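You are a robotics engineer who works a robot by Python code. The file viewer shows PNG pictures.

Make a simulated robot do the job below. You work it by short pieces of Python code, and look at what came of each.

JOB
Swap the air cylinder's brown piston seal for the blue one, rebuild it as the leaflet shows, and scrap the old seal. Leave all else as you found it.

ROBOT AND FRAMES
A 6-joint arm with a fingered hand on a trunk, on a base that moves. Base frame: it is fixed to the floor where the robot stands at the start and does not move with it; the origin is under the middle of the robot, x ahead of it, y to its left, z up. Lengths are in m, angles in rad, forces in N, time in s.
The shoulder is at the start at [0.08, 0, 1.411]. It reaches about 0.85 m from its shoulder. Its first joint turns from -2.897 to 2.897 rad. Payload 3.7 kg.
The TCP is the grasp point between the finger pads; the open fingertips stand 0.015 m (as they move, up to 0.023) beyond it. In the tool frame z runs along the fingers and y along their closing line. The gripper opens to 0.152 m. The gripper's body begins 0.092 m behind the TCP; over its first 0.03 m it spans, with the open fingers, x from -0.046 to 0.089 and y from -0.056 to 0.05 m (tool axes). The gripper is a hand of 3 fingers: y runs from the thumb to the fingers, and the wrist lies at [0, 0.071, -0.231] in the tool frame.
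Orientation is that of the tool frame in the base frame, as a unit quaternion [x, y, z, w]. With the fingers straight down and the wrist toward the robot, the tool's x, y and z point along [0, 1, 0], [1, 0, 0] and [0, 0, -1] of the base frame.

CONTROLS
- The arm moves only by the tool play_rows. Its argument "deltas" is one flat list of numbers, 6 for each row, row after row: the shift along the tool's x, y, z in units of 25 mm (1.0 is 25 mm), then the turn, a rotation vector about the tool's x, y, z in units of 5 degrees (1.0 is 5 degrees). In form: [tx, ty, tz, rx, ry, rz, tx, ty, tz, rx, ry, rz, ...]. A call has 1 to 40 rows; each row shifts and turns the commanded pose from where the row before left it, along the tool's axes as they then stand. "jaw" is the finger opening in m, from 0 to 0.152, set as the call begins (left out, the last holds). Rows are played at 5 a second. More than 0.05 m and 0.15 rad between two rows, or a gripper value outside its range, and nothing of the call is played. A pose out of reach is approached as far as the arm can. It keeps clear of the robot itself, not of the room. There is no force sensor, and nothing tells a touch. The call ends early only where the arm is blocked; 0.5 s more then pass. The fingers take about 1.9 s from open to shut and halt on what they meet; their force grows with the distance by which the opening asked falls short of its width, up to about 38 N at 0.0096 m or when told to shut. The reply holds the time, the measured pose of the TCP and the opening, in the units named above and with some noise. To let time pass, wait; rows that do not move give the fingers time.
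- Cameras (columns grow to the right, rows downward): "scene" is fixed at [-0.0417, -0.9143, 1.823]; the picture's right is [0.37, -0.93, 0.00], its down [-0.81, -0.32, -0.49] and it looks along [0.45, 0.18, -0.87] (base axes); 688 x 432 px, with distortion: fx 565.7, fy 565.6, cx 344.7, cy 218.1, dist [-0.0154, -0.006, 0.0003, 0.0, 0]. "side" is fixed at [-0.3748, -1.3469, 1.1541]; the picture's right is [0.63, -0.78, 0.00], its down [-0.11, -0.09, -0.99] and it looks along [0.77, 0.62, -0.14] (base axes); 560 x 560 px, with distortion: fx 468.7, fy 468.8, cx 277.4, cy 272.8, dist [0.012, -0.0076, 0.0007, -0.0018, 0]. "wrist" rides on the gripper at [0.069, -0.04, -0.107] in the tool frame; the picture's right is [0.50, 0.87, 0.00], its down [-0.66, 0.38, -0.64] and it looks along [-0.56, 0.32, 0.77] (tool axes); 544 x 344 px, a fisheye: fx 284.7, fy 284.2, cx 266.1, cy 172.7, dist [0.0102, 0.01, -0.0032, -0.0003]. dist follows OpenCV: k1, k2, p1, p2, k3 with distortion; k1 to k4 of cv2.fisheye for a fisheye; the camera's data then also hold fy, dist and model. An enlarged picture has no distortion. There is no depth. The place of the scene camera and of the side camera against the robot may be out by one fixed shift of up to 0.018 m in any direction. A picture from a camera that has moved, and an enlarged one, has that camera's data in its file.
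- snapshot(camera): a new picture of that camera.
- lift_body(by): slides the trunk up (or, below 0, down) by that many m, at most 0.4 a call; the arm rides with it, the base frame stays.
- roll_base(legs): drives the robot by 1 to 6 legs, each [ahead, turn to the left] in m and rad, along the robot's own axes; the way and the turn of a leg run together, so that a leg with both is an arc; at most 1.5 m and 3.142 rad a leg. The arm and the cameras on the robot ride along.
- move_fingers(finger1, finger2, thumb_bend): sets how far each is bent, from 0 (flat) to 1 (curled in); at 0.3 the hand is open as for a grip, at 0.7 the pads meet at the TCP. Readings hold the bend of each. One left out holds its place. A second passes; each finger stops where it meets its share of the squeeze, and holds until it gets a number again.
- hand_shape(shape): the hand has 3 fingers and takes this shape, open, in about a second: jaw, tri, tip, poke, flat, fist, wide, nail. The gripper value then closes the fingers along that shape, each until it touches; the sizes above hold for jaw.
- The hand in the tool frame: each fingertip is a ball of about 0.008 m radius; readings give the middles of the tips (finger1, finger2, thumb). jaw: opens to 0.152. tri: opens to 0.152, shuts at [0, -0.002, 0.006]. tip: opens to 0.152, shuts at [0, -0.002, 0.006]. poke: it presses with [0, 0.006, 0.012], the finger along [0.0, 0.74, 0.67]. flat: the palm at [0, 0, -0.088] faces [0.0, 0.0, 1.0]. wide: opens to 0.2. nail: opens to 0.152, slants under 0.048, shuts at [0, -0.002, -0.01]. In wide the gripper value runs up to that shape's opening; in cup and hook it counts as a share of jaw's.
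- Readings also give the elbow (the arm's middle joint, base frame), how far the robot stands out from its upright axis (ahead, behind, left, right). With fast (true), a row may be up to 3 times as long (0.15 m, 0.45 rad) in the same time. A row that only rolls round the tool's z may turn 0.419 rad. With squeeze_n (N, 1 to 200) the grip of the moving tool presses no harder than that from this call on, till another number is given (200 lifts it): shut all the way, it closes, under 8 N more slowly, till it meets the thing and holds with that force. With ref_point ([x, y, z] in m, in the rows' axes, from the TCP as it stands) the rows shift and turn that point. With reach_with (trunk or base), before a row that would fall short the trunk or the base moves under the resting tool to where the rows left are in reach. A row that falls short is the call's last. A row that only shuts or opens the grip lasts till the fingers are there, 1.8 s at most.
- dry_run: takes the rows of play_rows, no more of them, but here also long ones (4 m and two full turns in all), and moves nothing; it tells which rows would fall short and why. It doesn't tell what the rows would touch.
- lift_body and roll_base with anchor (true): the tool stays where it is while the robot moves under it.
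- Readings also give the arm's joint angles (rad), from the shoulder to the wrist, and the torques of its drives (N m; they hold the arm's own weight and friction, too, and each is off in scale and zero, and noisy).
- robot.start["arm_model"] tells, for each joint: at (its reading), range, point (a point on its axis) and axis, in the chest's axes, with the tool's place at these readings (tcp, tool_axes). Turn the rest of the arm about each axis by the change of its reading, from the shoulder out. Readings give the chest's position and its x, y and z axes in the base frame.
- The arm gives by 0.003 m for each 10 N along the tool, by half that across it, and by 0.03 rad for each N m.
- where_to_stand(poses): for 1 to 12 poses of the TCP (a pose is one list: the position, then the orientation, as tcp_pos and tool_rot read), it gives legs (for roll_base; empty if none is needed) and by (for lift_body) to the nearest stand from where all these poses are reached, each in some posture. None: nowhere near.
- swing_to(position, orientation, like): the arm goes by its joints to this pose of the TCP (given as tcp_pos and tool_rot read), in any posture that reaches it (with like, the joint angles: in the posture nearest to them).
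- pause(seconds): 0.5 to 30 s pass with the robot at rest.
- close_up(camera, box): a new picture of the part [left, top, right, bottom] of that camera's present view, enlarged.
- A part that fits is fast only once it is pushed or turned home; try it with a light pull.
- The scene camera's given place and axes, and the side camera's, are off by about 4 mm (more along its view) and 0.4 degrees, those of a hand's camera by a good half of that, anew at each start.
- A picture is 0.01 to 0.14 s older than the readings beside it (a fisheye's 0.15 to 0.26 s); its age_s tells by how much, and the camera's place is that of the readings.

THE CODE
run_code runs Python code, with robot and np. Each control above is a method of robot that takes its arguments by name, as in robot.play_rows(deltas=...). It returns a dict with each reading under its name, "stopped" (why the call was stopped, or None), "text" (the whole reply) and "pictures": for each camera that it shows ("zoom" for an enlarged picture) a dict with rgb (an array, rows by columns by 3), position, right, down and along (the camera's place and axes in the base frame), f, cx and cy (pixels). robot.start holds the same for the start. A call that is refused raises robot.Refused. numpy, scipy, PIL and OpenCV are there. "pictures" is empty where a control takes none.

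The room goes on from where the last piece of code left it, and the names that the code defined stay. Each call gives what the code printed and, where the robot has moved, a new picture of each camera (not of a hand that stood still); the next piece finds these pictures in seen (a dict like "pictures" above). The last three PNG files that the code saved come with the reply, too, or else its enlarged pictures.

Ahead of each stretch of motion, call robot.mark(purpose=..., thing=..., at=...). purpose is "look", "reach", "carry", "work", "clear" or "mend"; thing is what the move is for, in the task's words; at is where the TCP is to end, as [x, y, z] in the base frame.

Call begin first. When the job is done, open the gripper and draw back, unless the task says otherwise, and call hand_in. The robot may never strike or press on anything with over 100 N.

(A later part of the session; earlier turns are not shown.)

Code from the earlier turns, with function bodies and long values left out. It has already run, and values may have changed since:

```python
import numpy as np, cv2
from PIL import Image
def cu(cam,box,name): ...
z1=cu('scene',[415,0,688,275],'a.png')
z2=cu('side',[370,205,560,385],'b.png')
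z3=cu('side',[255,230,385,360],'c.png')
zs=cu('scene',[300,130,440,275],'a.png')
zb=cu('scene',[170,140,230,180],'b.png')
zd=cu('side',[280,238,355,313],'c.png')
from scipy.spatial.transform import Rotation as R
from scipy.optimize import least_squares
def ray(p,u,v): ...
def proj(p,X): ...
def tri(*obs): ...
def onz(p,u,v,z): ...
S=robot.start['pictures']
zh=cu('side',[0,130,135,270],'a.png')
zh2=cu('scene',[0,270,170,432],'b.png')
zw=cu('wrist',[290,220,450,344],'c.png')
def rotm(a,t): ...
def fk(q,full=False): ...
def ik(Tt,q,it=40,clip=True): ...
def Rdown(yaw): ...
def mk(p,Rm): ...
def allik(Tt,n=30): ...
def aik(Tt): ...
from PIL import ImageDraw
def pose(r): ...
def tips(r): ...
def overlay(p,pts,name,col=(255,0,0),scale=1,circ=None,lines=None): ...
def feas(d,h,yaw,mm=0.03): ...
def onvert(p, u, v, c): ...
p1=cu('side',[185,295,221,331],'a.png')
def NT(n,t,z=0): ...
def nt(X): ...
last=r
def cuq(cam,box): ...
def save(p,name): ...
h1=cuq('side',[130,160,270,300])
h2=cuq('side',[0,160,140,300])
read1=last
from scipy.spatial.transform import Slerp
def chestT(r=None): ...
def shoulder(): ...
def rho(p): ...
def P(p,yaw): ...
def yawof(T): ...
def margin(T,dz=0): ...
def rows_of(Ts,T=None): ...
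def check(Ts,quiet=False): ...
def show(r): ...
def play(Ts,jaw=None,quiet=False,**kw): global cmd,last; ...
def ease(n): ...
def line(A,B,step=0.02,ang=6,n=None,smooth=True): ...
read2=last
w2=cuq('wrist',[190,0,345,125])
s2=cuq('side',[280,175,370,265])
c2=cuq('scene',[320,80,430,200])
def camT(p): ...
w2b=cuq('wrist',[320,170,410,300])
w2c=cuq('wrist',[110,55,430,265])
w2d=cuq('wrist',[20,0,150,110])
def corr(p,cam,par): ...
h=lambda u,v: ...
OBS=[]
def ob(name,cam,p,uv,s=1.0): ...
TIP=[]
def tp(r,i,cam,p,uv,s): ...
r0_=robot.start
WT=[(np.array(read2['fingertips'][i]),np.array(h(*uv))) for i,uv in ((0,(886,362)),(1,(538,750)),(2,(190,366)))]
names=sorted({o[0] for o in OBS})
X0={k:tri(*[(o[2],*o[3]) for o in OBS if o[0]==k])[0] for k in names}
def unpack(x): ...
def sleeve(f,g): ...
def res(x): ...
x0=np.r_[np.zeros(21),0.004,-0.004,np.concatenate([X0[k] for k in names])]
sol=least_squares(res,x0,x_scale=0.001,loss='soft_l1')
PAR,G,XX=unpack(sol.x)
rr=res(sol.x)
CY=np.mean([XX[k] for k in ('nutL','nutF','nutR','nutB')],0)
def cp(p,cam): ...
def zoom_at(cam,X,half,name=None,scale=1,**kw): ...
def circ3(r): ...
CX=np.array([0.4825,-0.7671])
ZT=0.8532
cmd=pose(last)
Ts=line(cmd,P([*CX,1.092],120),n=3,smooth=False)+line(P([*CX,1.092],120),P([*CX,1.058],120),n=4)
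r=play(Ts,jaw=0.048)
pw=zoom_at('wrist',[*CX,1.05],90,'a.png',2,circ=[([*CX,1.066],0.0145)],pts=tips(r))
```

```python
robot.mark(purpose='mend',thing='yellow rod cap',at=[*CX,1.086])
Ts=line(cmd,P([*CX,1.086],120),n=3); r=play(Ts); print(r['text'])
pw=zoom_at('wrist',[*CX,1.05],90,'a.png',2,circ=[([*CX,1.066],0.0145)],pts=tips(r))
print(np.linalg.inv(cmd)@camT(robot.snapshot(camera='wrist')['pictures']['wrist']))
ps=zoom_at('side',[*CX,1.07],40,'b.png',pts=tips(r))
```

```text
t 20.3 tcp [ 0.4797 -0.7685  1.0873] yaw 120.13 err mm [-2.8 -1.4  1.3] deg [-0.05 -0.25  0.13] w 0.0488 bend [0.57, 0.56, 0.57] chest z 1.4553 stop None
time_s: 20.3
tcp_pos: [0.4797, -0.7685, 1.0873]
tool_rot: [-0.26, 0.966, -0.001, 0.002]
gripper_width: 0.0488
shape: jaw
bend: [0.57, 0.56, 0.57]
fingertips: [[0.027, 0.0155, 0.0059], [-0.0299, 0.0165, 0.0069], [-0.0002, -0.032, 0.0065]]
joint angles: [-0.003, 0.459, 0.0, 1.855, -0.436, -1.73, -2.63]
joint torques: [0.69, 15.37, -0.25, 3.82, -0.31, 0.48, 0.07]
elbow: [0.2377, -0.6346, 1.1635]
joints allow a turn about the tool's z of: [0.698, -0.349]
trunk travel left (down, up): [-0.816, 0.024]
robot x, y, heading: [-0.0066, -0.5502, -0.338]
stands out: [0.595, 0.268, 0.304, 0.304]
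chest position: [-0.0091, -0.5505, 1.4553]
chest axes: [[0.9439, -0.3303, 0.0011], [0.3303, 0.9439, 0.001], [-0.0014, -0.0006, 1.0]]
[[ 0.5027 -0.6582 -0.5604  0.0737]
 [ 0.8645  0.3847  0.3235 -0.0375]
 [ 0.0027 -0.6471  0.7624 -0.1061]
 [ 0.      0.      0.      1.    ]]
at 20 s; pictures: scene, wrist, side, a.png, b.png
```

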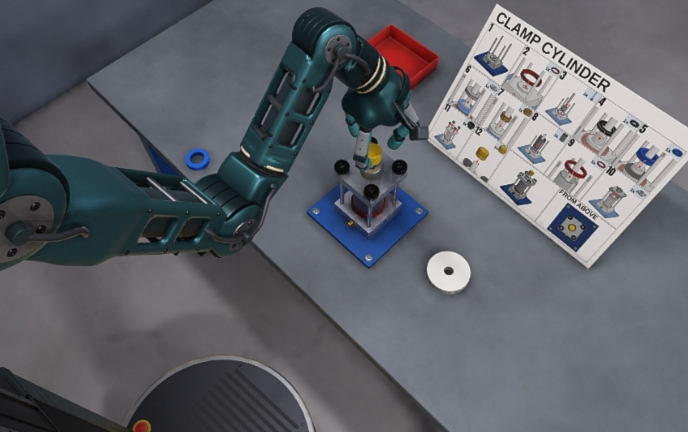

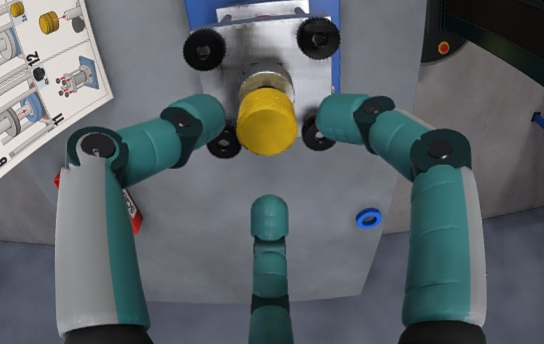

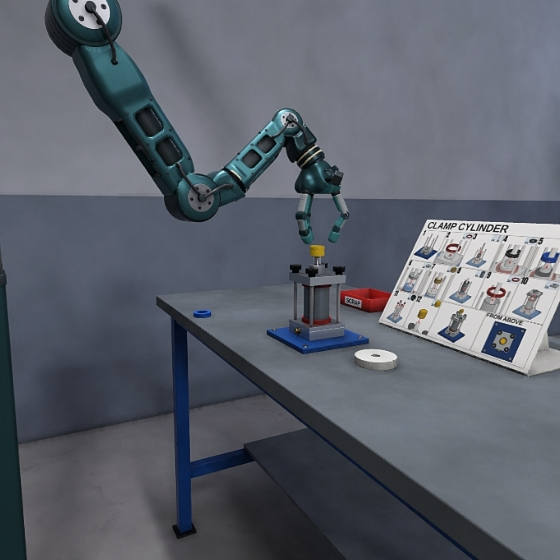

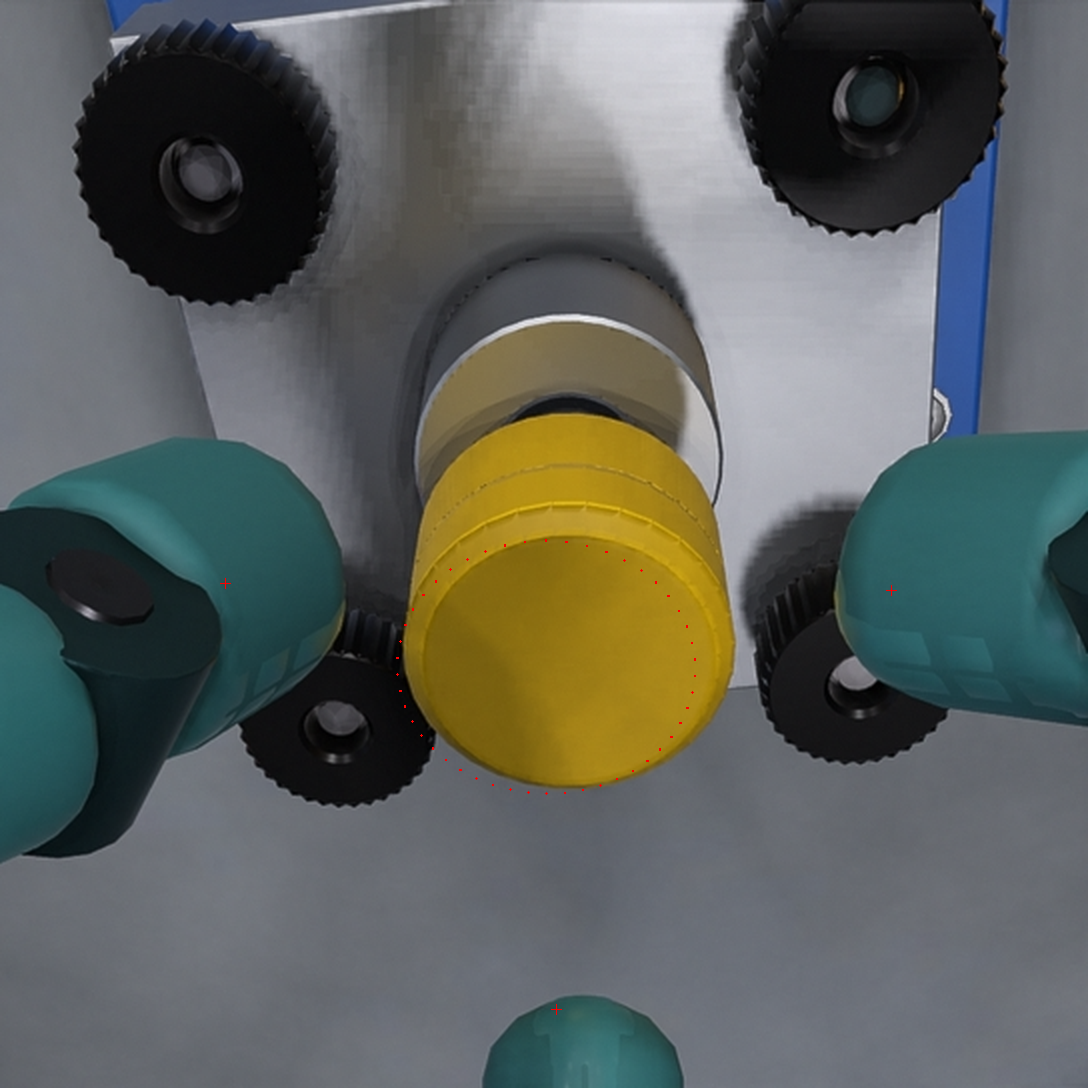

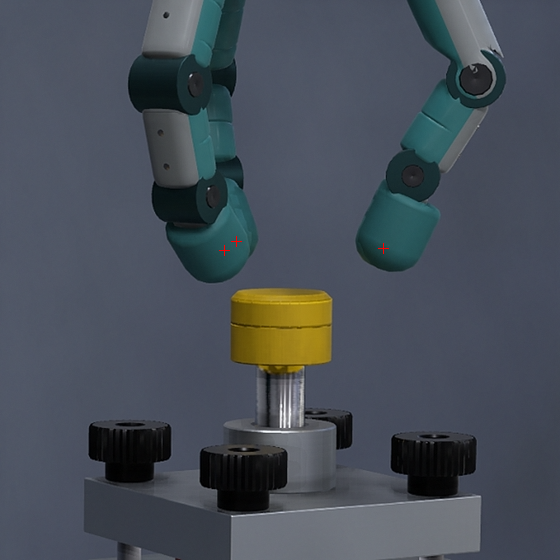

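```python
def rawcam(): return robot.snapshot(camera='wrist')['pictures']['wrist']
print(rawcam()['position'])
for i in range(4):
    r=robot.pause(seconds=0.5); p=rawcam(); last=r
    print(r['time_s'],r['tcp_pos'],r['tool_rot'],r['chest position'],r['chest axes'][2],p['position'],p['along'],r['joint angles'],r['fingertips'][1])
    g=cv2.cvtColor(p['rgb'],cv2.COLOR_RGB2HSV); m=(g[...,0]>15)&(g[...,0]<35)&(g[...,1]>170)&(g[...,2]>90); m[:,:200]=0; m[:,340:]=0
    print('   cap px',np.argwhere(m).mean(0))
```

```text
[ 0.4374 -0.8364  1.1921]
20.8 [0.481, -0.768, 1.0868] [-0.26, 0.966, -0.001, 0.001] [-0.0091, -0.5492, 1.4544] [-0.0003, 0.0001, 1.0] [ 0.44   -0.8367  1.1931] [ 0.3226  0.5583 -0.7643] [-0.003, 0.461, 0.0, 1.855, -0.438, -1.731, -2.63] [-0.0281, 0.016, 0.0059]
   cap px [121.6361 267.9841]
21.3 [0.4814, -0.768, 1.0863] [-0.26, 0.966, -0.001, 0.001] [-0.008, -0.5487, 1.455] [0.0002, 0.0002, 1.0] [ 0.4404 -0.8366  1.1926] [ 0.3225  0.5583 -0.7644] [-0.003, 0.461, 0.0, 1.855, -0.438, -1.73, -2.63] [-0.0281, 0.016, 0.0059]
   cap px [122.5255 267.4793]
21.8 [0.4818, -0.7689, 1.0858] [-0.26, 0.966, -0.001, 0.001] [-0.008, -0.5489, 1.455] [0.0002, 0.0, 1.0] [ 0.4399 -0.8378  1.1922] [ 0.3235  0.5596 -0.763 ] [-0.003, 0.461, 0.0, 1.855, -0.436, -1.73, -2.63] [-0.0281, 0.016, 0.0059]
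   cap px [122.954  266.9304]
22.3 [0.4817, -0.769, 1.0859] [-0.26, 0.966, -0.001, 0.001] [-0.0082, -0.549, 1.455] [0.0001, 0.0, 1.0] [ 0.4398 -0.8379  1.1922] [ 0.3236  0.5596 -0.7629] [-0.003, 0.461, 0.0, 1.855, -0.436, -1.73, -2.63] [-0.0281, 0.016, 0.0059]
   cap px [122.7964 266.8494]
at 22 s; pictures: scene, wrist, side
```

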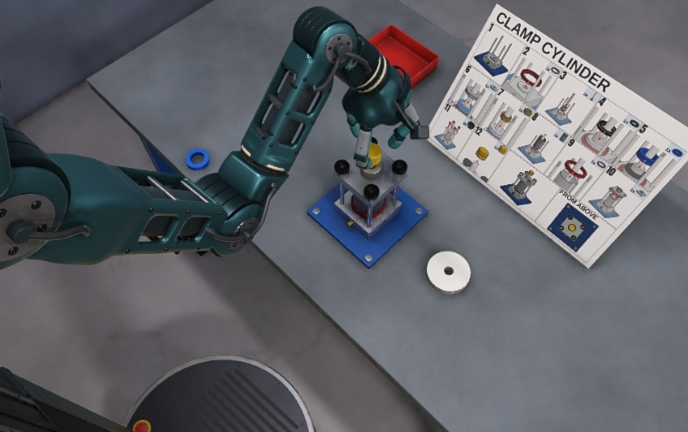

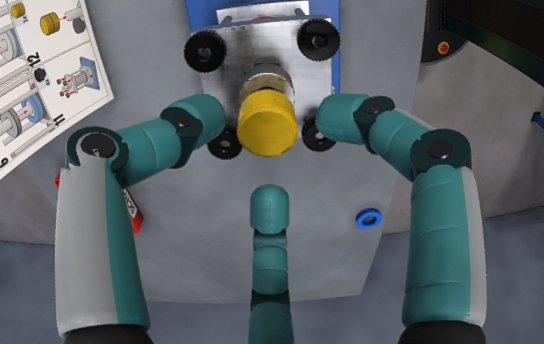

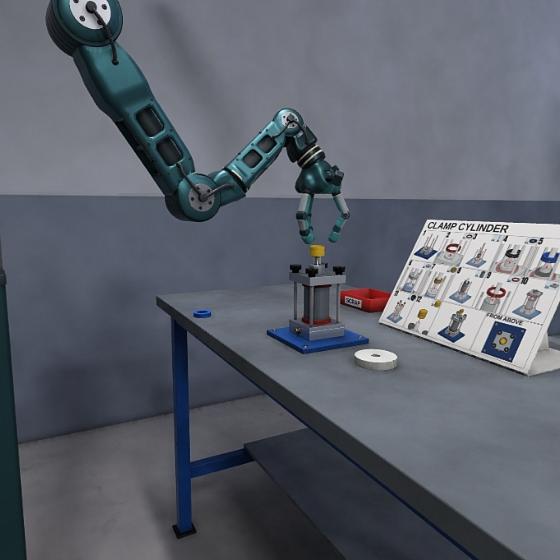

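```python
from scipy.ndimage import map_coordinates, gaussian_filter
def edgepts(p,c,rad,a0=0,a1=360,w=0.002,n=72,sign=0,chan=None,thr=4):
    im=gaussian_filter(p['rgb'].astype(float),(0.7,0.7,0)); H,Wd=im.shape[:2]; out=[]
    rs=np.linspace(-w,w,41)
    for a in np.radians(np.linspace(a0,a1,n,endpoint=False)):
        X=np.array(c)+(rad+rs)[:,None]*np.array([np.cos(a),np.sin(a),0]); uv=proj(p,X)
        if uv.min()<1 or uv[:,0].max()>Wd-2 or uv[:,1].max()>H-2: continue
        v=np.stack([map_coordinates(im[...,k],[uv[:,1],uv[:,0]],order=1) for k in range(3)],1)
        step=np.linalg.norm(uv[1]-uv[0])
        if chan is None: g=np.linalg.norm(np.gradient(v,axis=0),axis=1)/step
        else:
            g=np.gradient(v@np.array(chan,float))/step; g=g*sign if sign else np.abs(g)
        i=int(np.argmax(g[2:-2]))+2
        if g[i]>thr: out.append(uv[i])
    return np.array(out)
def fitc(p,uv,z,rad=None):
    X=np.array([onz(p,u,v,z)[:2] for u,v in uv]); m=X.mean(0)
    f=(lambda x:np.linalg.norm(X-x[:2],axis=1)-x[2]) if rad is None else (lambda x:np.linalg.norm(X-x[:2],axis=1)-rad)
    x0=np.r_[m,np.linalg.norm(X-m,axis=1).mean()]
    s=least_squares(f,x0,loss='cauchy',f_scale=0.0002,x_scale=0.001)
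    return s.x,float(np.median(np.abs(s.fun)))
def drawuv(p,uvs,name,scale=2):
    im=Image.fromarray(p['rgb']); im=im.resize((im.width*scale,im.height*scale),Image.LANCZOS); d=ImageDraw.Draw(im)
    for uv in uvs:
        for u,v in (np.array(uv).reshape(-1,2)+0.5)*scale-0.5: d.ellipse([u-1,v-1,u+1,v+1],fill=(0,255,0))
    im.save(name)
read3=last
w3raw=cuq('wrist',[170,10,365,205]); w3=cp(w3raw,'wrist')
NUT={k:XX[k].copy() for k in ('nutF','nutR','nutB','nutL')}
E=[];
for k,c in NUT.items():
    uv=edgepts(w3,c,0.0135,w=0.002,chan=[1,1,1],sign=1,thr=10); E.append(uv); print(k,c,fitc(w3,uv,c[2]))
overlay(w3,tips(last),'a.png',scale=2,circ=[(c,0.005) for c in NUT.values()]+[([*CX,1.066],0.0145)]); drawuv(w3,E,'b.png')
print(np.linalg.inv(pose(last))@camT(w3raw))
```

```text
nutF [ 0.4362 -0.7852  1.0221] (array([ 0.4361, -0.7869,  0.0133]), 0.00018397522669359213)
nutR [ 0.5006 -0.8132  1.0221] (array([ 0.4995, -0.8147,  0.0134]), 0.00019932288910981012)
nutB [ 0.5288 -0.7489  1.0221] (array([ 0.5288, -0.7495,  0.0124]), 0.0002171840459109257)
nutL [ 0.4643 -0.7209  1.0221] (array([ 0.4642, -0.7226,  0.0133]), 0.0001717232707610112)
[[ 0.4986 -0.6619 -0.5597  0.0707]
 [ 0.8669  0.3794  0.3234 -0.0388]
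 [-0.0017 -0.6464  0.7629 -0.1063]
 [ 0.      0.      0.      1.    ]]
at 22 s; pictures: a.png, b.png
```

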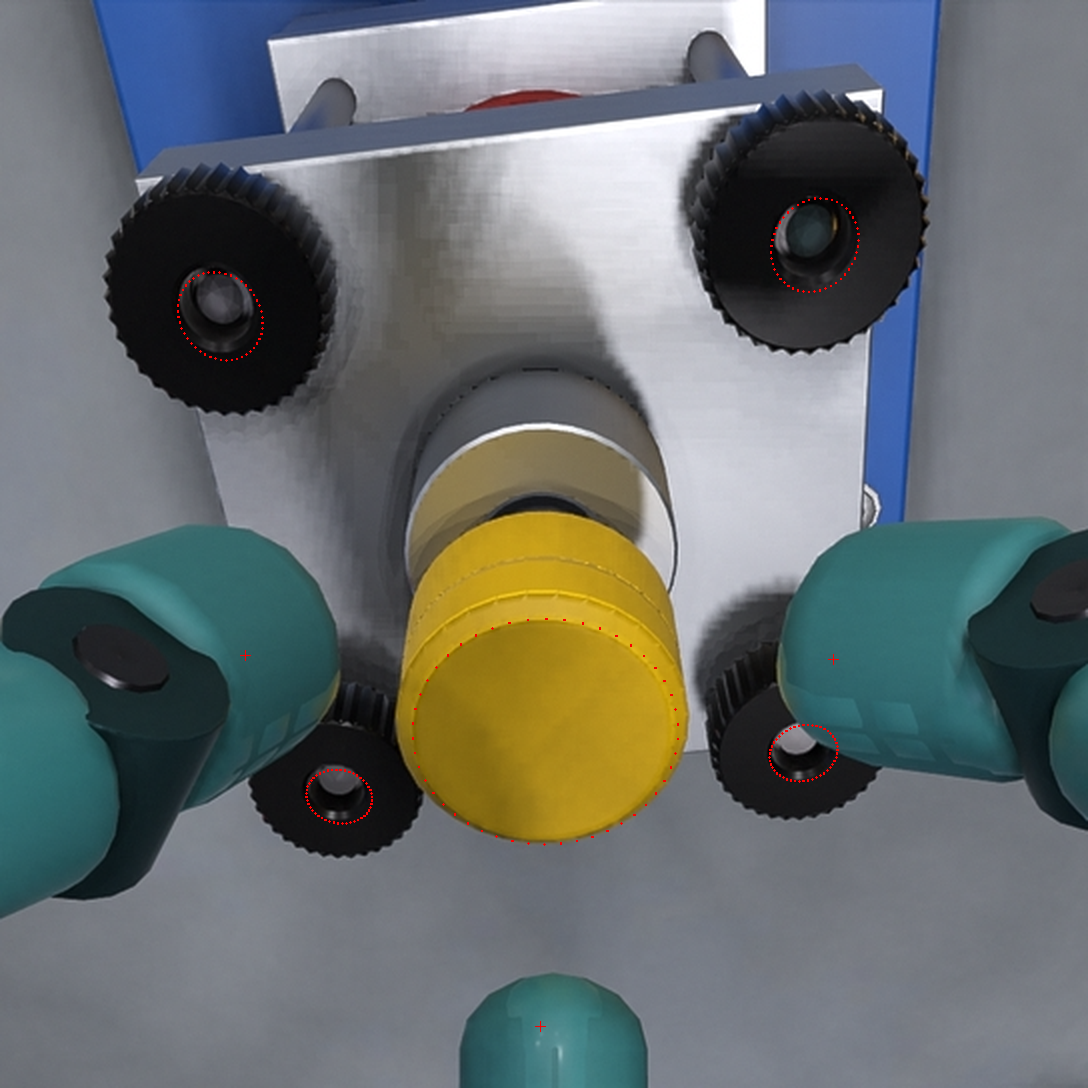

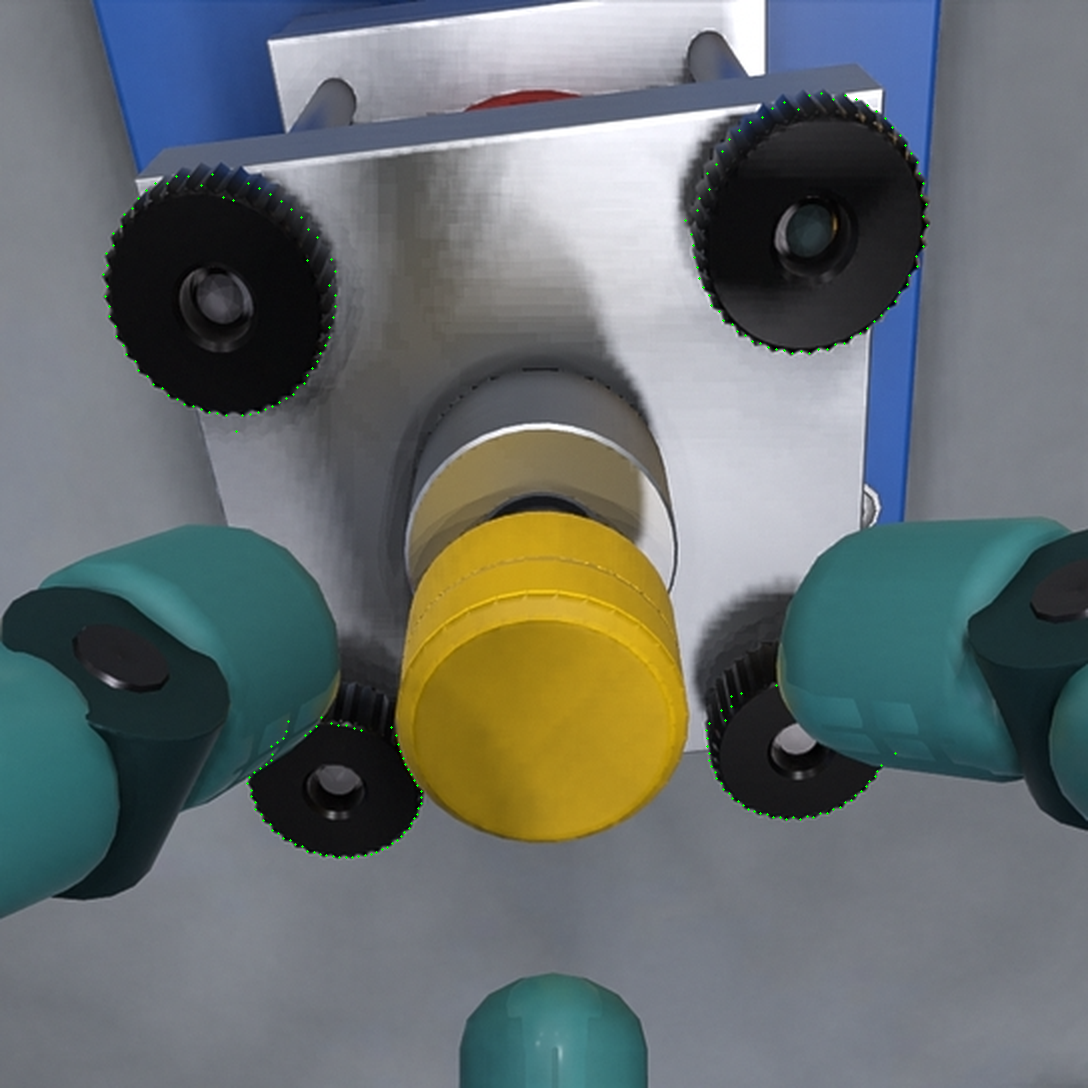

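```python
pit=np.radians(40.14); a=np.radians(30)
M0=mk([0.0693,-0.04,-0.107],np.array([[np.sin(a),np.cos(a),0],[-np.cos(a)*np.cos(pit),np.sin(a)*np.cos(pit),-np.sin(pit)],[-np.cos(a)*np.sin(pit),np.sin(a)*np.sin(pit),np.cos(pit)]]).T)
def toolT(p=None):
    p=p or rawcam(); T=camT(p); T[:3,:3]=R.from_matrix(T[:3,:3]).as_matrix(); return T@np.linalg.inv(M0)
HIST=[]
def state(tag=''):
    T=toolT(); U=pose(last); HIST.append((tag,cmd.copy(),T,U,last))
    c,rad=circ3(last)
    print(tag,'cam-cmd mm',np.round((T[:3,3]-cmd[:3,3])*1000,1),np.round(np.degrees(R.from_matrix(T[:3,:3]@cmd[:3,:3].T).as_rotvec()),2),'| read-cmd',np.round((U[:3,3]-cmd[:3,3])*1000,1),np.round(np.degrees(R.from_matrix(U[:3,:3]@cmd[:3,:3].T).as_rotvec()),2),'| grip c',np.round(c*1000,1),'dia %.1f'%(2000*rad),'tipz',np.array(last['fingertips'])[:,2],'tq',last['joint torques'])
    return T
def hold(n=1): return [cmd.copy() for _ in range(n)]
state('above cap')
s3raw=cuq('side',[285,205,355,275]); c3raw=cuq('scene',[325,110,425,205])
robot.mark(purpose='reach',thing='yellow rod cap',at=[*CX,1.059])
G0=cmd.copy(); G0[:2,3]+=[0.0015,0.0015]; G0[2,3]=1.059
r=play(line(cmd,G0,n=5)); state('around cap')
r=play(hold(1),jaw=0.0,squeeze_n=25); state('grip'); print(r['fingertips'])
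pw=zoom_at('wrist',[*CX,1.05],90,'a.png',2,circ=[([*CX,1.066],0.0145)],pts=tips(r))
ps=zoom_at('side',[*CX,1.05],40,'b.png',pts=tips(r))
```

```text
above cap cam-cmd mm [-2.5 -1.3 -0.6] [ 0.09 -0.12  0.03] | read-cmd [-0.8 -1.9 -0.1] [-0.08 -0.14  0.13] | grip c [-0.7 -0.2] dia 47.6 tipz [0.0059 0.0059 0.0065] tq [0.51, 14.34, -0.11, 4.53, -0.33, 0.62, 0.12]
t 23.6 tcp [ 0.4827 -0.7685  1.0589] yaw 120.13 err mm [-1.3 -2.9 -0.1] deg [ 0.03 -0.11  0.13] w 0.0484 bend [0.57, 0.57, 0.57] chest z 1.455 stop None
around cap cam-cmd mm [-2.5 -1.1 -0.5] [ 0.02 -0.14  0.06] | read-cmd [-1.3 -2.9 -0.1] [ 0.03 -0.11  0.13] | grip c [-0.7 -0.2] dia 47.6 tipz [0.0059 0.0059 0.0065] tq [1.11, 13.62, -0.09, 4.51, -0.34, 0.65, 0.2]
t 24.9 tcp [ 0.4825 -0.7686  1.0589] yaw 120.13 err mm [-1.5 -3.  -0.1] deg [ 0.03 -0.11  0.13] w 0.0282 bend [0.64, 0.62, 0.63] chest z 1.4549 stop None
grip cam-cmd mm [-2.7 -1.2 -0.5] [ 0.01 -0.18  0.03] | read-cmd [-1.5 -3.  -0.1] [ 0.03 -0.11  0.13] | grip c [-1.8  0.9] dia 27.9 tipz [0.0064 0.0061 0.006 ] tq [0.93, 14.24, -0.2, 4.59, -0.32, 0.69, 0.12]
[[0.0181, 0.01, 0.0064], [-0.0207, 0.0121, 0.0061], [-0.0005, -0.021, 0.006]]
at 25 s; pictures: scene, wrist, side, a.png, b.png
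```

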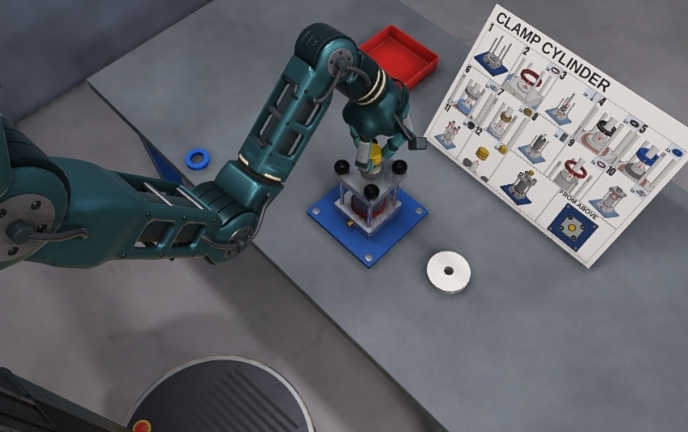

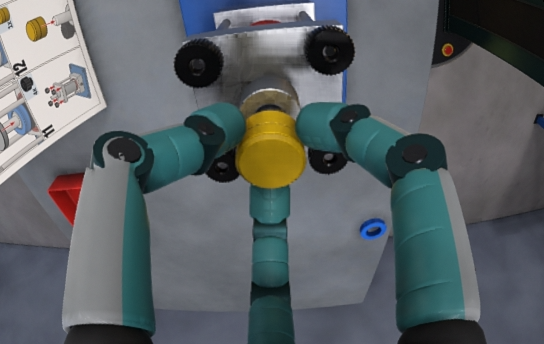

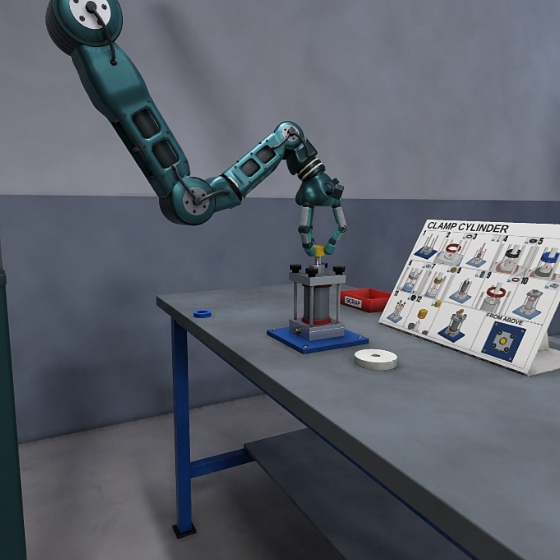

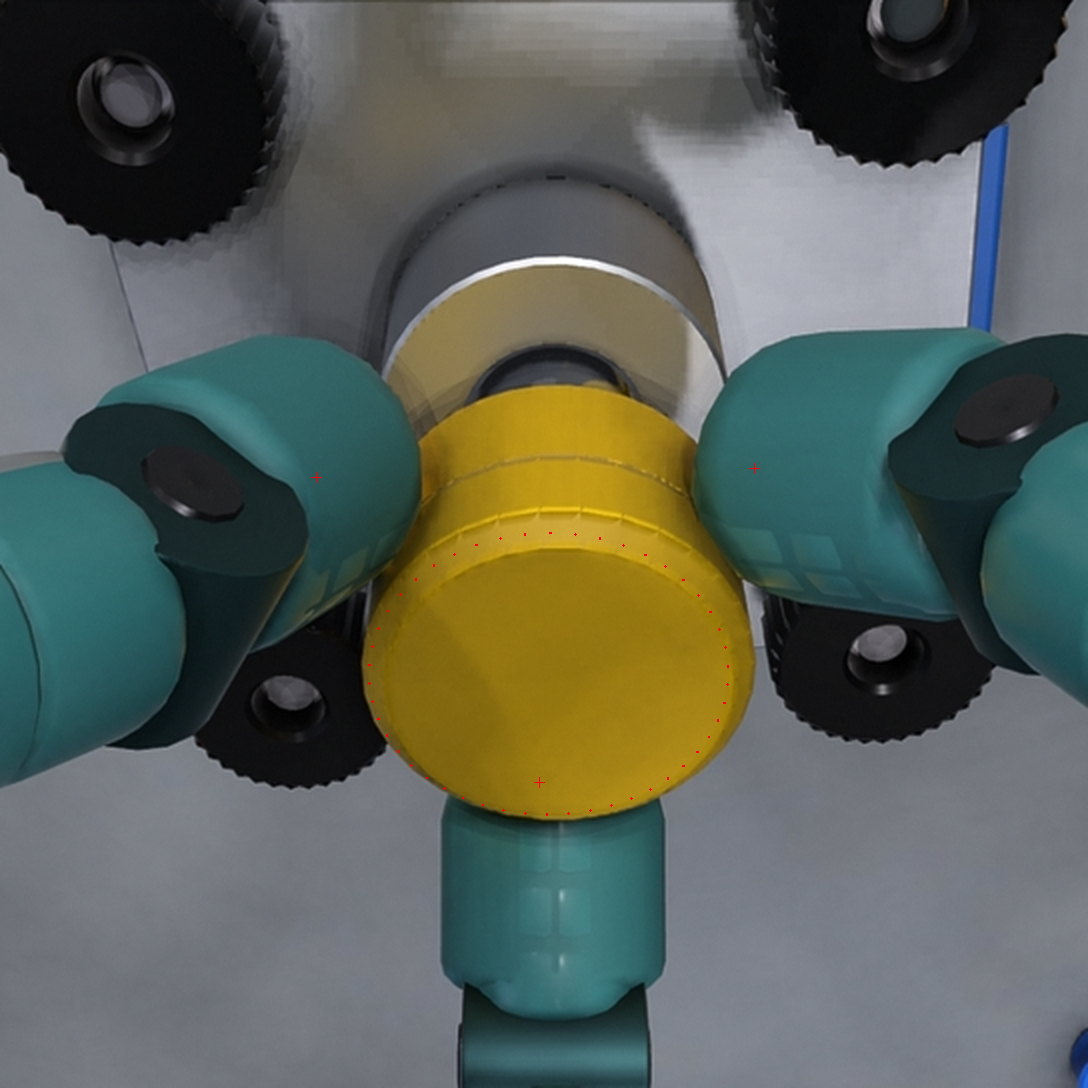

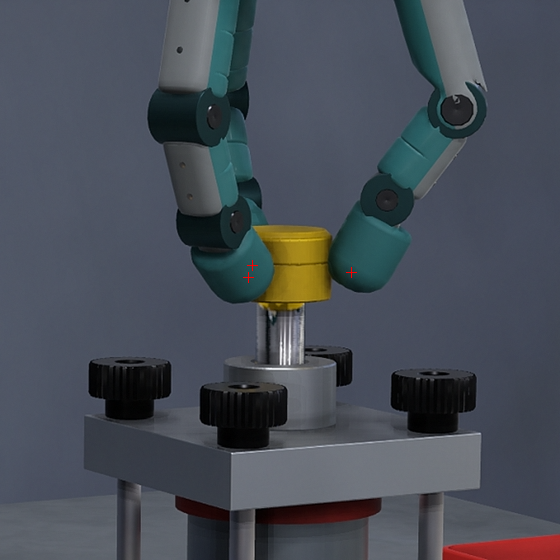

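```python
cmd[:3,3]+=np.array([-0.0025,-0.0012,-0.0005]); cmd[:3,:3]=R.from_rotvec(np.radians([0.03,-0.14,0.04])).as_matrix()@cmd[:3,:3]
GRIP={'cap':(toolT(),last)}
def up(T,dz): U=T.copy(); U[2,3]+=dz; return U
robot.mark(purpose='work',thing='pull the yellow cap off the rod',at=list(up(cmd,0.014)[:3,3]))
r=play(line(cmd,up(cmd,0.014),n=5)); state('pull')
ps=zoom_at('side',[*CX,1.05],35,'b.png')
```

```text
t 26.3 tcp [ 0.4848 -0.7677  1.0724] yaw 120.13 err mm [ 3.3 -0.9 -0.1] deg [-0.11 -0.    0.09] w 0.0273 bend [0.64, 0.63, 0.63] chest z 1.4551 stop None
pull cam-cmd mm [ 0.9 -1.1 -0.4] [-0.06 -0.03  0.06] | read-cmd [ 3.3 -0.9 -0.1] [-0.11 -0.    0.09] | grip c [-1.1 -0. ] dia 24.4 tipz [0.0055 0.0061 0.0048] tq [0.89, 17.11, 0.0, 5.22, -0.46, 0.86, 0.08]
at 26 s; pictures: scene, wrist, side, b.png
```

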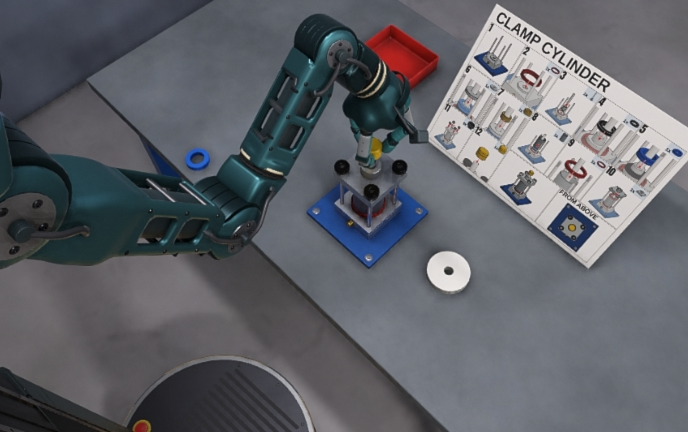

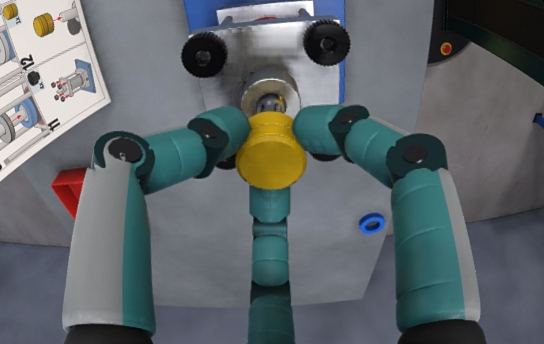

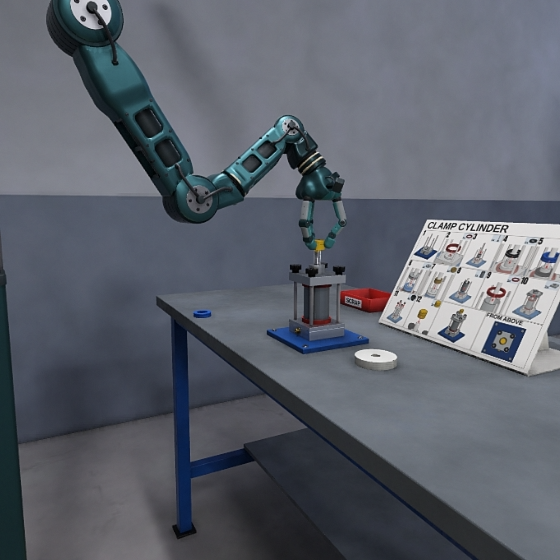

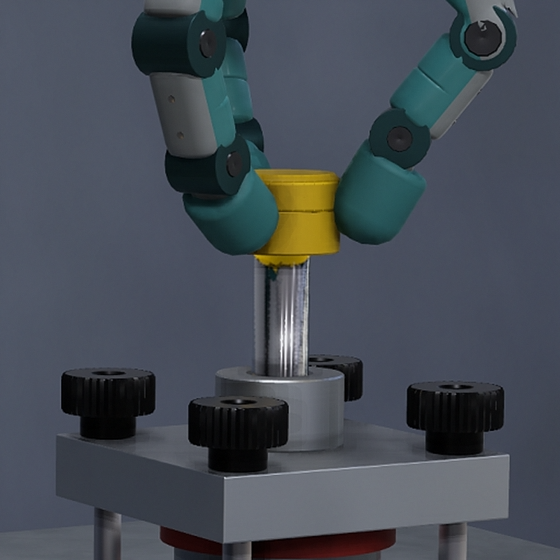

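```python
ps=zoom_at('side',[*CX,1.058],16,'a.png')
robot.mark(purpose='work',thing='pull the yellow cap off the rod',at=list(up(cmd,0.014)[:3,3]))
r=play(line(cmd,up(cmd,0.014),n=4)); state('pull')
ps=zoom_at('side',[*CX,1.06],30,'b.png')
```

```text
t 27.4 tcp [ 0.4828 -0.7678  1.087 ] yaw 120.13 err mm [ 1.3 -1.   0.5] deg [ 0.03 -0.08  0.09] w 0.0273 bend [0.64, 0.63, 0.63] chest z 1.4552 stop None
pull cam-cmd mm [ 0.8  0.4 -1.2] [0.01 0.   0.06] | read-cmd [ 1.3 -1.   0.5] [ 0.03 -0.08  0.09] | grip c [-1.1 -0. ] dia 24.4 tipz [0.0055 0.0061 0.0048] tq [1.05, 16.87, 0.03, 5.31, -0.42, 0.8, 0.03]
at 27 s; pictures: scene, wrist, side, a.png, b.png
```

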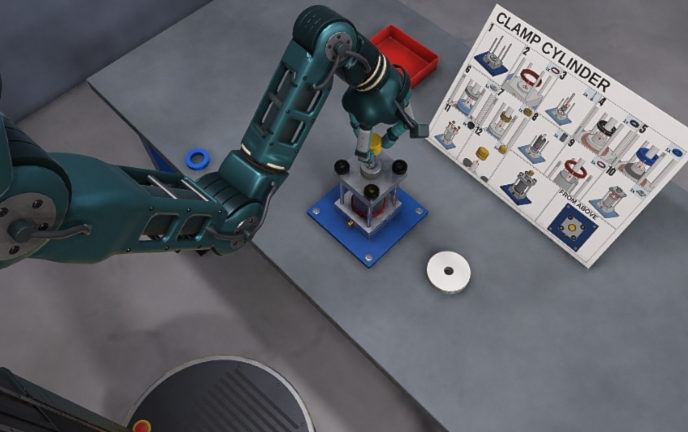

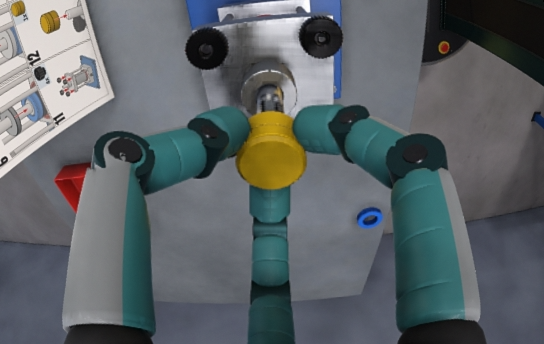

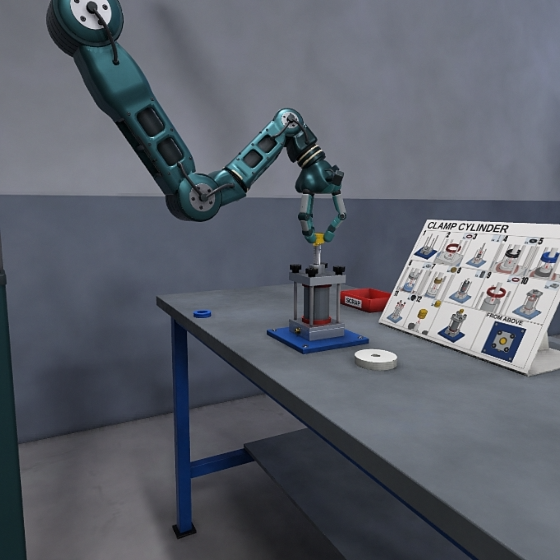

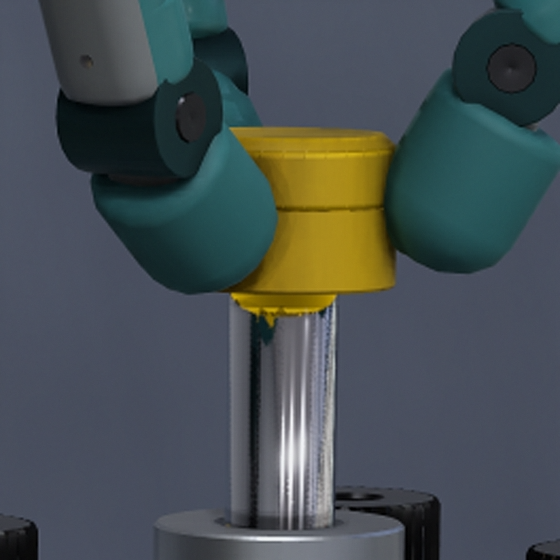

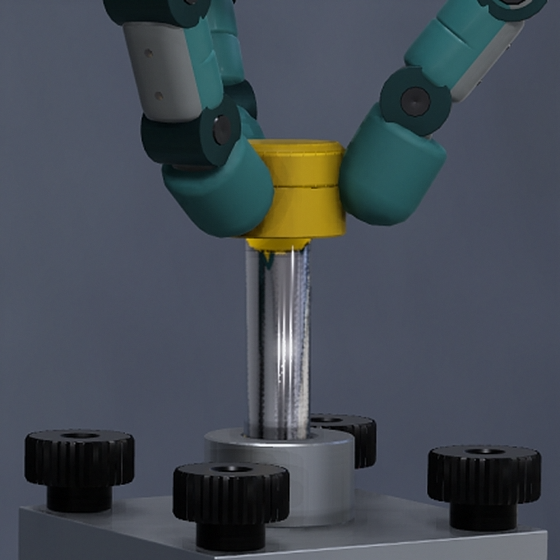

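```python
robot.mark(purpose='work',thing='pull the yellow cap off the rod',at=list(up(cmd,0.018)[:3,3]))
Ts=line(cmd,up(cmd,0.018),n=7); check(Ts)
r=play(Ts); state('pull')
ps=zoom_at('side',[*CX,1.07],34,'b.png')
```

```text
rows 7 min margin 0.217 at 6 [-0.0088  0.4878  0.      1.8912 -0.4473 -1.7902 -2.6545] jump 0.01
t 29.2 tcp [ 0.4829 -0.7679  1.1046] yaw 120.13 err mm [ 1.4 -1.1  0.1] deg [-0.08 -0.11  0.09] w 0.0272 bend [0.64, 0.63, 0.63] chest z 1.4552 stop None
pull cam-cmd mm [ 0.2 -0.8 -0.5] [-0.16 -0.04  0.14] | read-cmd [ 1.4 -1.1  0.1] [-0.08 -0.11  0.09] | grip c [-1.1 -0. ] dia 24.4 tipz [0.0055 0.0061 0.0048] tq [1.14, 15.32, -0.13, 3.92, -0.23, 0.54, 0.13]
at 29 s; pictures: scene, wrist, side, b.png
```

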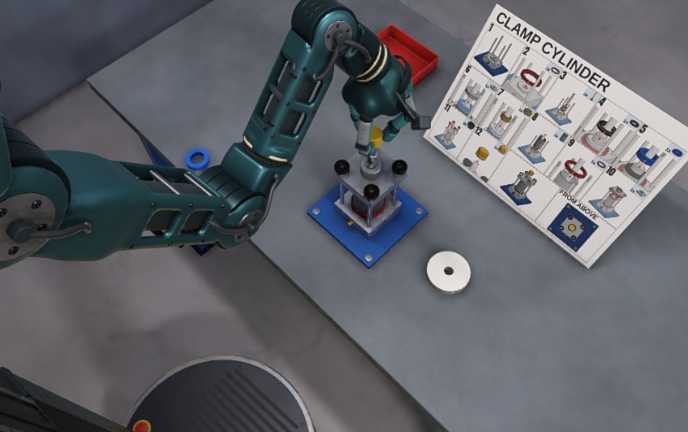

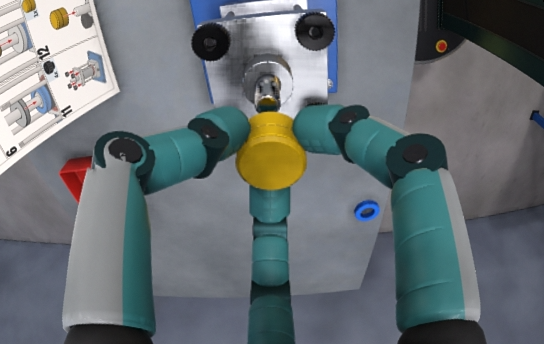

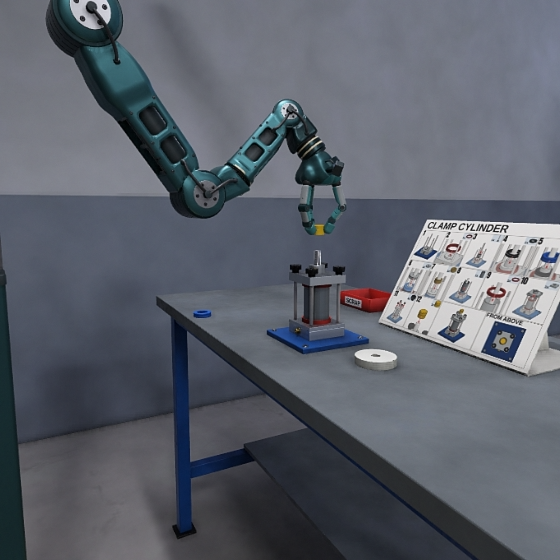

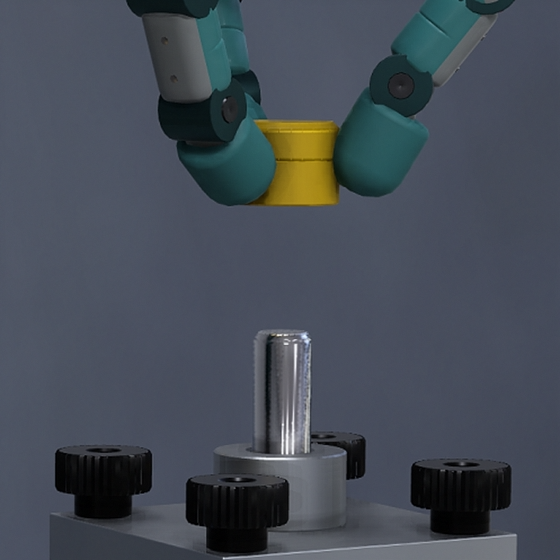

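```python
print('rod top',onvert(ps,283,332,CX),'cap bot',onvert(ps,292,203,CX),'cap top',onvert(ps,292,124,CX),'boss top',onvert(ps,215,452,CX))
def path(wps,vmax=0.035,acc=0.008,vend=0.003,vstart=0.004,blend=0.04,wmax=7.0,T=None):
    # wps: list of poses (4x4) or (pose, max speed on the way to it); corners are rounded
    T=cmd if T is None else T
    Ps=[T]+[w[0] if isinstance(w,tuple) else w for w in wps]; Vs=[w[1] if isinstance(w,tuple) else vmax for w in wps]
    k=vmax/np.radians(wmax)
    rv=[np.zeros(3)]
    L=[max(np.linalg.norm(b[:3,3]-a[:3,3]),k*R.from_matrix(a[:3,:3].T@b[:3,:3]).magnitude(),1e-6) for a,b in zip(Ps,Ps[1:])]
    Sx=np.r_[0,np.cumsum(L)]; sl=Slerp(Sx,R.from_matrix([p[:3,:3] for p in Ps])); pos=np.array([p[:3,3] for p in Ps])
    bl=np.broadcast_to(blend,(max(len(Ps)-2,1),))
    lin=lambda s:(np.array([np.interp(s,Sx,pos[:,i]) for i in range(3)]),sl(np.clip(s,0,Sx[-1])))
    def at(s):
        for i in range(1,len(Ps)-1):
            b=min(bl[i-1],L[i-1]/2,L[i]/2)
            if abs(s-Sx[i])<b:
                u=(s-Sx[i]+b)/(2*b); p0,r0=lin(Sx[i]-b); p1,r1=lin(Sx[i]); p2,r2=lin(Sx[i]+b)
                return mk((1-u)**2*p0+2*u*(1-u)*p1+u*u*p2,(r1*R.from_rotvec((1-u)**2*(r1.inv()*r0).as_rotvec()+u*u*(r1.inv()*r2).as_rotvec())).as_matrix())
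        p,r=lin(s); return mk(p,r.as_matrix())
    s=np.linspace(0,Sx[-1],800); ds=s[1]; v=np.array([Vs[min(np.searchsorted(Sx,x,side='right')-1,len(Vs)-1)] for x in s])
    v[0]=min(v[0],vstart); v[-1]=min(v[-1],vend)
    for i in range(1,len(s)): v[i]=min(v[i],np.sqrt(v[i-1]**2+2*acc*ds))
    for i in range(len(s)-2,-1,-1): v[i]=min(v[i],np.sqrt(v[i+1]**2+2*acc*ds))
    t=np.r_[0,np.cumsum(2*ds/(v[1:]+v[:-1]))]; n=int(np.ceil(t[-1]))
    return [at(x) for x in np.interp(np.arange(1,n+1)/n*t[-1],t,s)]
def PN(n,t,z,rel): p=NT(n,t,z); return P(p,rho(p)+rel)
def relyaw(T): return (yawof(T)-rho(T[:3,3]))%360
PARK={}
PARK['cap']=P(NT(0.607,-0.385,0.869),135)
Ts=path([P(NT(0.655,-0.42,1.09),130),P(NT(0.607,-0.385,1.0),135),up(PARK['cap'],0.015),(PARK['cap'],0.005)],blend=[0.05,0.04,0.0])
check(Ts); print([round(relyaw(T)) for T in Ts]); print(np.array([nt(T[:3,3]) for T in Ts]))
```

```text
rod top (0.0004, 1.0561) cap bot (0.0023, 1.0909) cap top (0.002, 1.112) boss top (-0.0175, 1.0233)
rows 17 min margin 0.127 at 4 [-0.2317  0.3065  0.      2.1446 -0.504  -1.88   -2.6418] jump 0.11
[145, 144, 144, 143, 142, 141, 140, 139, 138, 138, 138, 138, 138, 138, 138, 138, 138]
[[ 0.7419 -0.5059  1.1037]
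 [ 0.7312 -0.4953  1.102 ]
 [ 0.7152 -0.4795  1.0995]
 [ 0.6939 -0.4584  1.0961]
 [ 0.671  -0.4363  1.0893]
 [ 0.6511 -0.4185  1.0743]
 [ 0.6343 -0.4049  1.051 ]
 [ 0.6196 -0.3942  1.0226]
 [ 0.6101 -0.3873  0.9922]
 [ 0.607  -0.385   0.9595]
 [ 0.607  -0.385   0.9292]
 [ 0.607  -0.385   0.9064]
 [ 0.607  -0.385   0.8911]
 [ 0.607  -0.385   0.8833]
 [ 0.607  -0.385   0.8784]
 [ 0.607  -0.385   0.8736]
 [ 0.607  -0.385   0.869 ]]
at 29 s; pictures: none, as the robot has not moved
```

```python
robot.mark(purpose='carry',thing='yellow rod cap',at=list(PARK['cap'][:3,3]))
r=play(Ts); state('cap down')
X=PARK['cap'][:3,3]
ps=zoom_at('side',[X[0],X[1],0.87],20,'b.png',circ=[([X[0],X[1],ZT],0.016)])
```

```text
t 33.1 tcp [ 0.4049 -0.5974  0.8703] yaw 134.92 err mm [ 1.8 -2.3  1.3] deg [-0.17 -0.19 -0.08] w 0.0277 bend [0.64, 0.63, 0.63] chest z 1.4543 stop None
cap down cam-cmd mm [ 1.9 -3.1  0.8] [-0.23 -0.16 -0.15] | read-cmd [ 1.8 -2.3  1.3] [-0.17 -0.19 -0.08] | grip c [-1.  1.] dia 23.5 tipz [0.0055 0.0061 0.0044] tq [0.66, 7.24, -0.36, 5.15, -0.43, 0.34, 0.12]
at 33 s; pictures: scene, wrist, side, b.png
```

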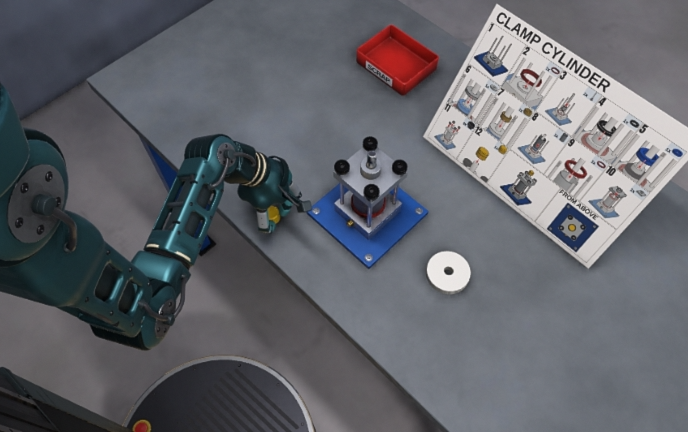

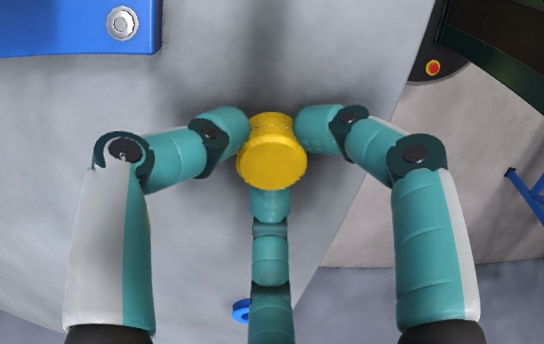

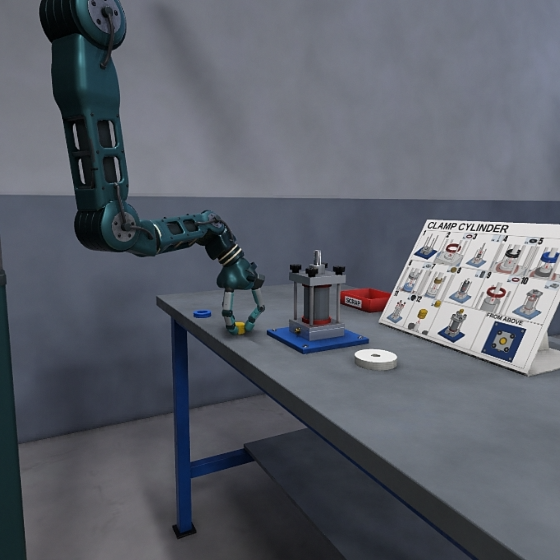

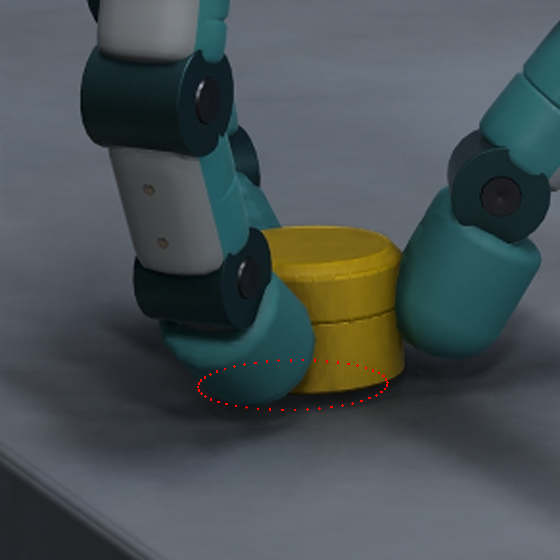

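```python
r=play([up(cmd,-0.002)],quiet=True); Tcap=state('cap set'); PARK['cap']=cmd.copy()
robot.mark(purpose='clear',thing='yellow rod cap',at=list(up(cmd,0.04)[:3,3]))
r=play(hold(2)+path([up(cmd,0.035)],vend=0.012),jaw=0.044,quiet=True)
pcap=cp(cuq('wrist',[190,40,350,200]),'wrist')
NUT={'F':np.array([0.4359,-0.7855,1.0221]),'R':np.array([0.5003,-0.8135,1.0221]),'B':np.array([0.5285,-0.7492,1.0221]),'L':np.array([0.4641,-0.7212,1.0221])}
tgt=P([*NUT['R'][:2],1.078],87)
Ts=path([P(NT(0.612,-0.39,1.03),135),P(NT(0.69,-0.46,1.10),118),tgt],blend=[0.05,0.05],vstart=0.012)
check(Ts); print(np.array([nt(T[:3,3]) for T in Ts])[3:12])
robot.mark(purpose='reach',thing='far right knurled nut',at=[*NUT['R'][:2],1.0225])
r=play(Ts+hold(2),jaw=0.037); state('above R')
pw=zoom_at('wrist',NUT['R'],70,'a.png',2,circ=[(c,0.005) for c in NUT.values()]+[([*CX,1.056],0.007)])
```

```text
cap set cam-cmd mm [ 1.3 -1.2  1.1] [-0.13 -0.14  0.01] | read-cmd [ 2.7 -3.1  0.4] [-0.17 -0.19 -0.08] | grip c [-1.  1.] dia 23.5 tipz [0.0055 0.0061 0.0044] tq [0.81, 7.41, -0.26, 5.18, -0.48, 0.47, 0.16]
rows 15 min margin 0.109 at 8 [-0.1453  0.3962  0.      2.0132 -0.587  -1.8979 -2.5275] jump 0.12
[[ 0.6126 -0.3904  1.0025]
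 [ 0.6219 -0.3988  1.0302]
 [ 0.6378 -0.4131  1.0527]
 [ 0.6584 -0.4317  1.0717]
 [ 0.6792 -0.4504  1.0867]
 [ 0.6998 -0.4692  1.0937]
 [ 0.7202 -0.488   1.0929]
 [ 0.7404 -0.5068  1.0881]
 [ 0.7578 -0.523   1.084 ]]
Traceback (most recent call last):
  File "code30", line 11, in <module>
    r=play(Ts+hold(2),jaw=0.037); state('above R')
  File "code14", line 31, in play
    r=robot.play_rows(deltas=rows_of(part),**a); cmd=part[-1].copy(); last=r; LOG.append(r)
Refused: row 16 steps farther than a row can; nothing moved
at 36 s; pictures: scene, wrist, side, 109_zoom.png
```

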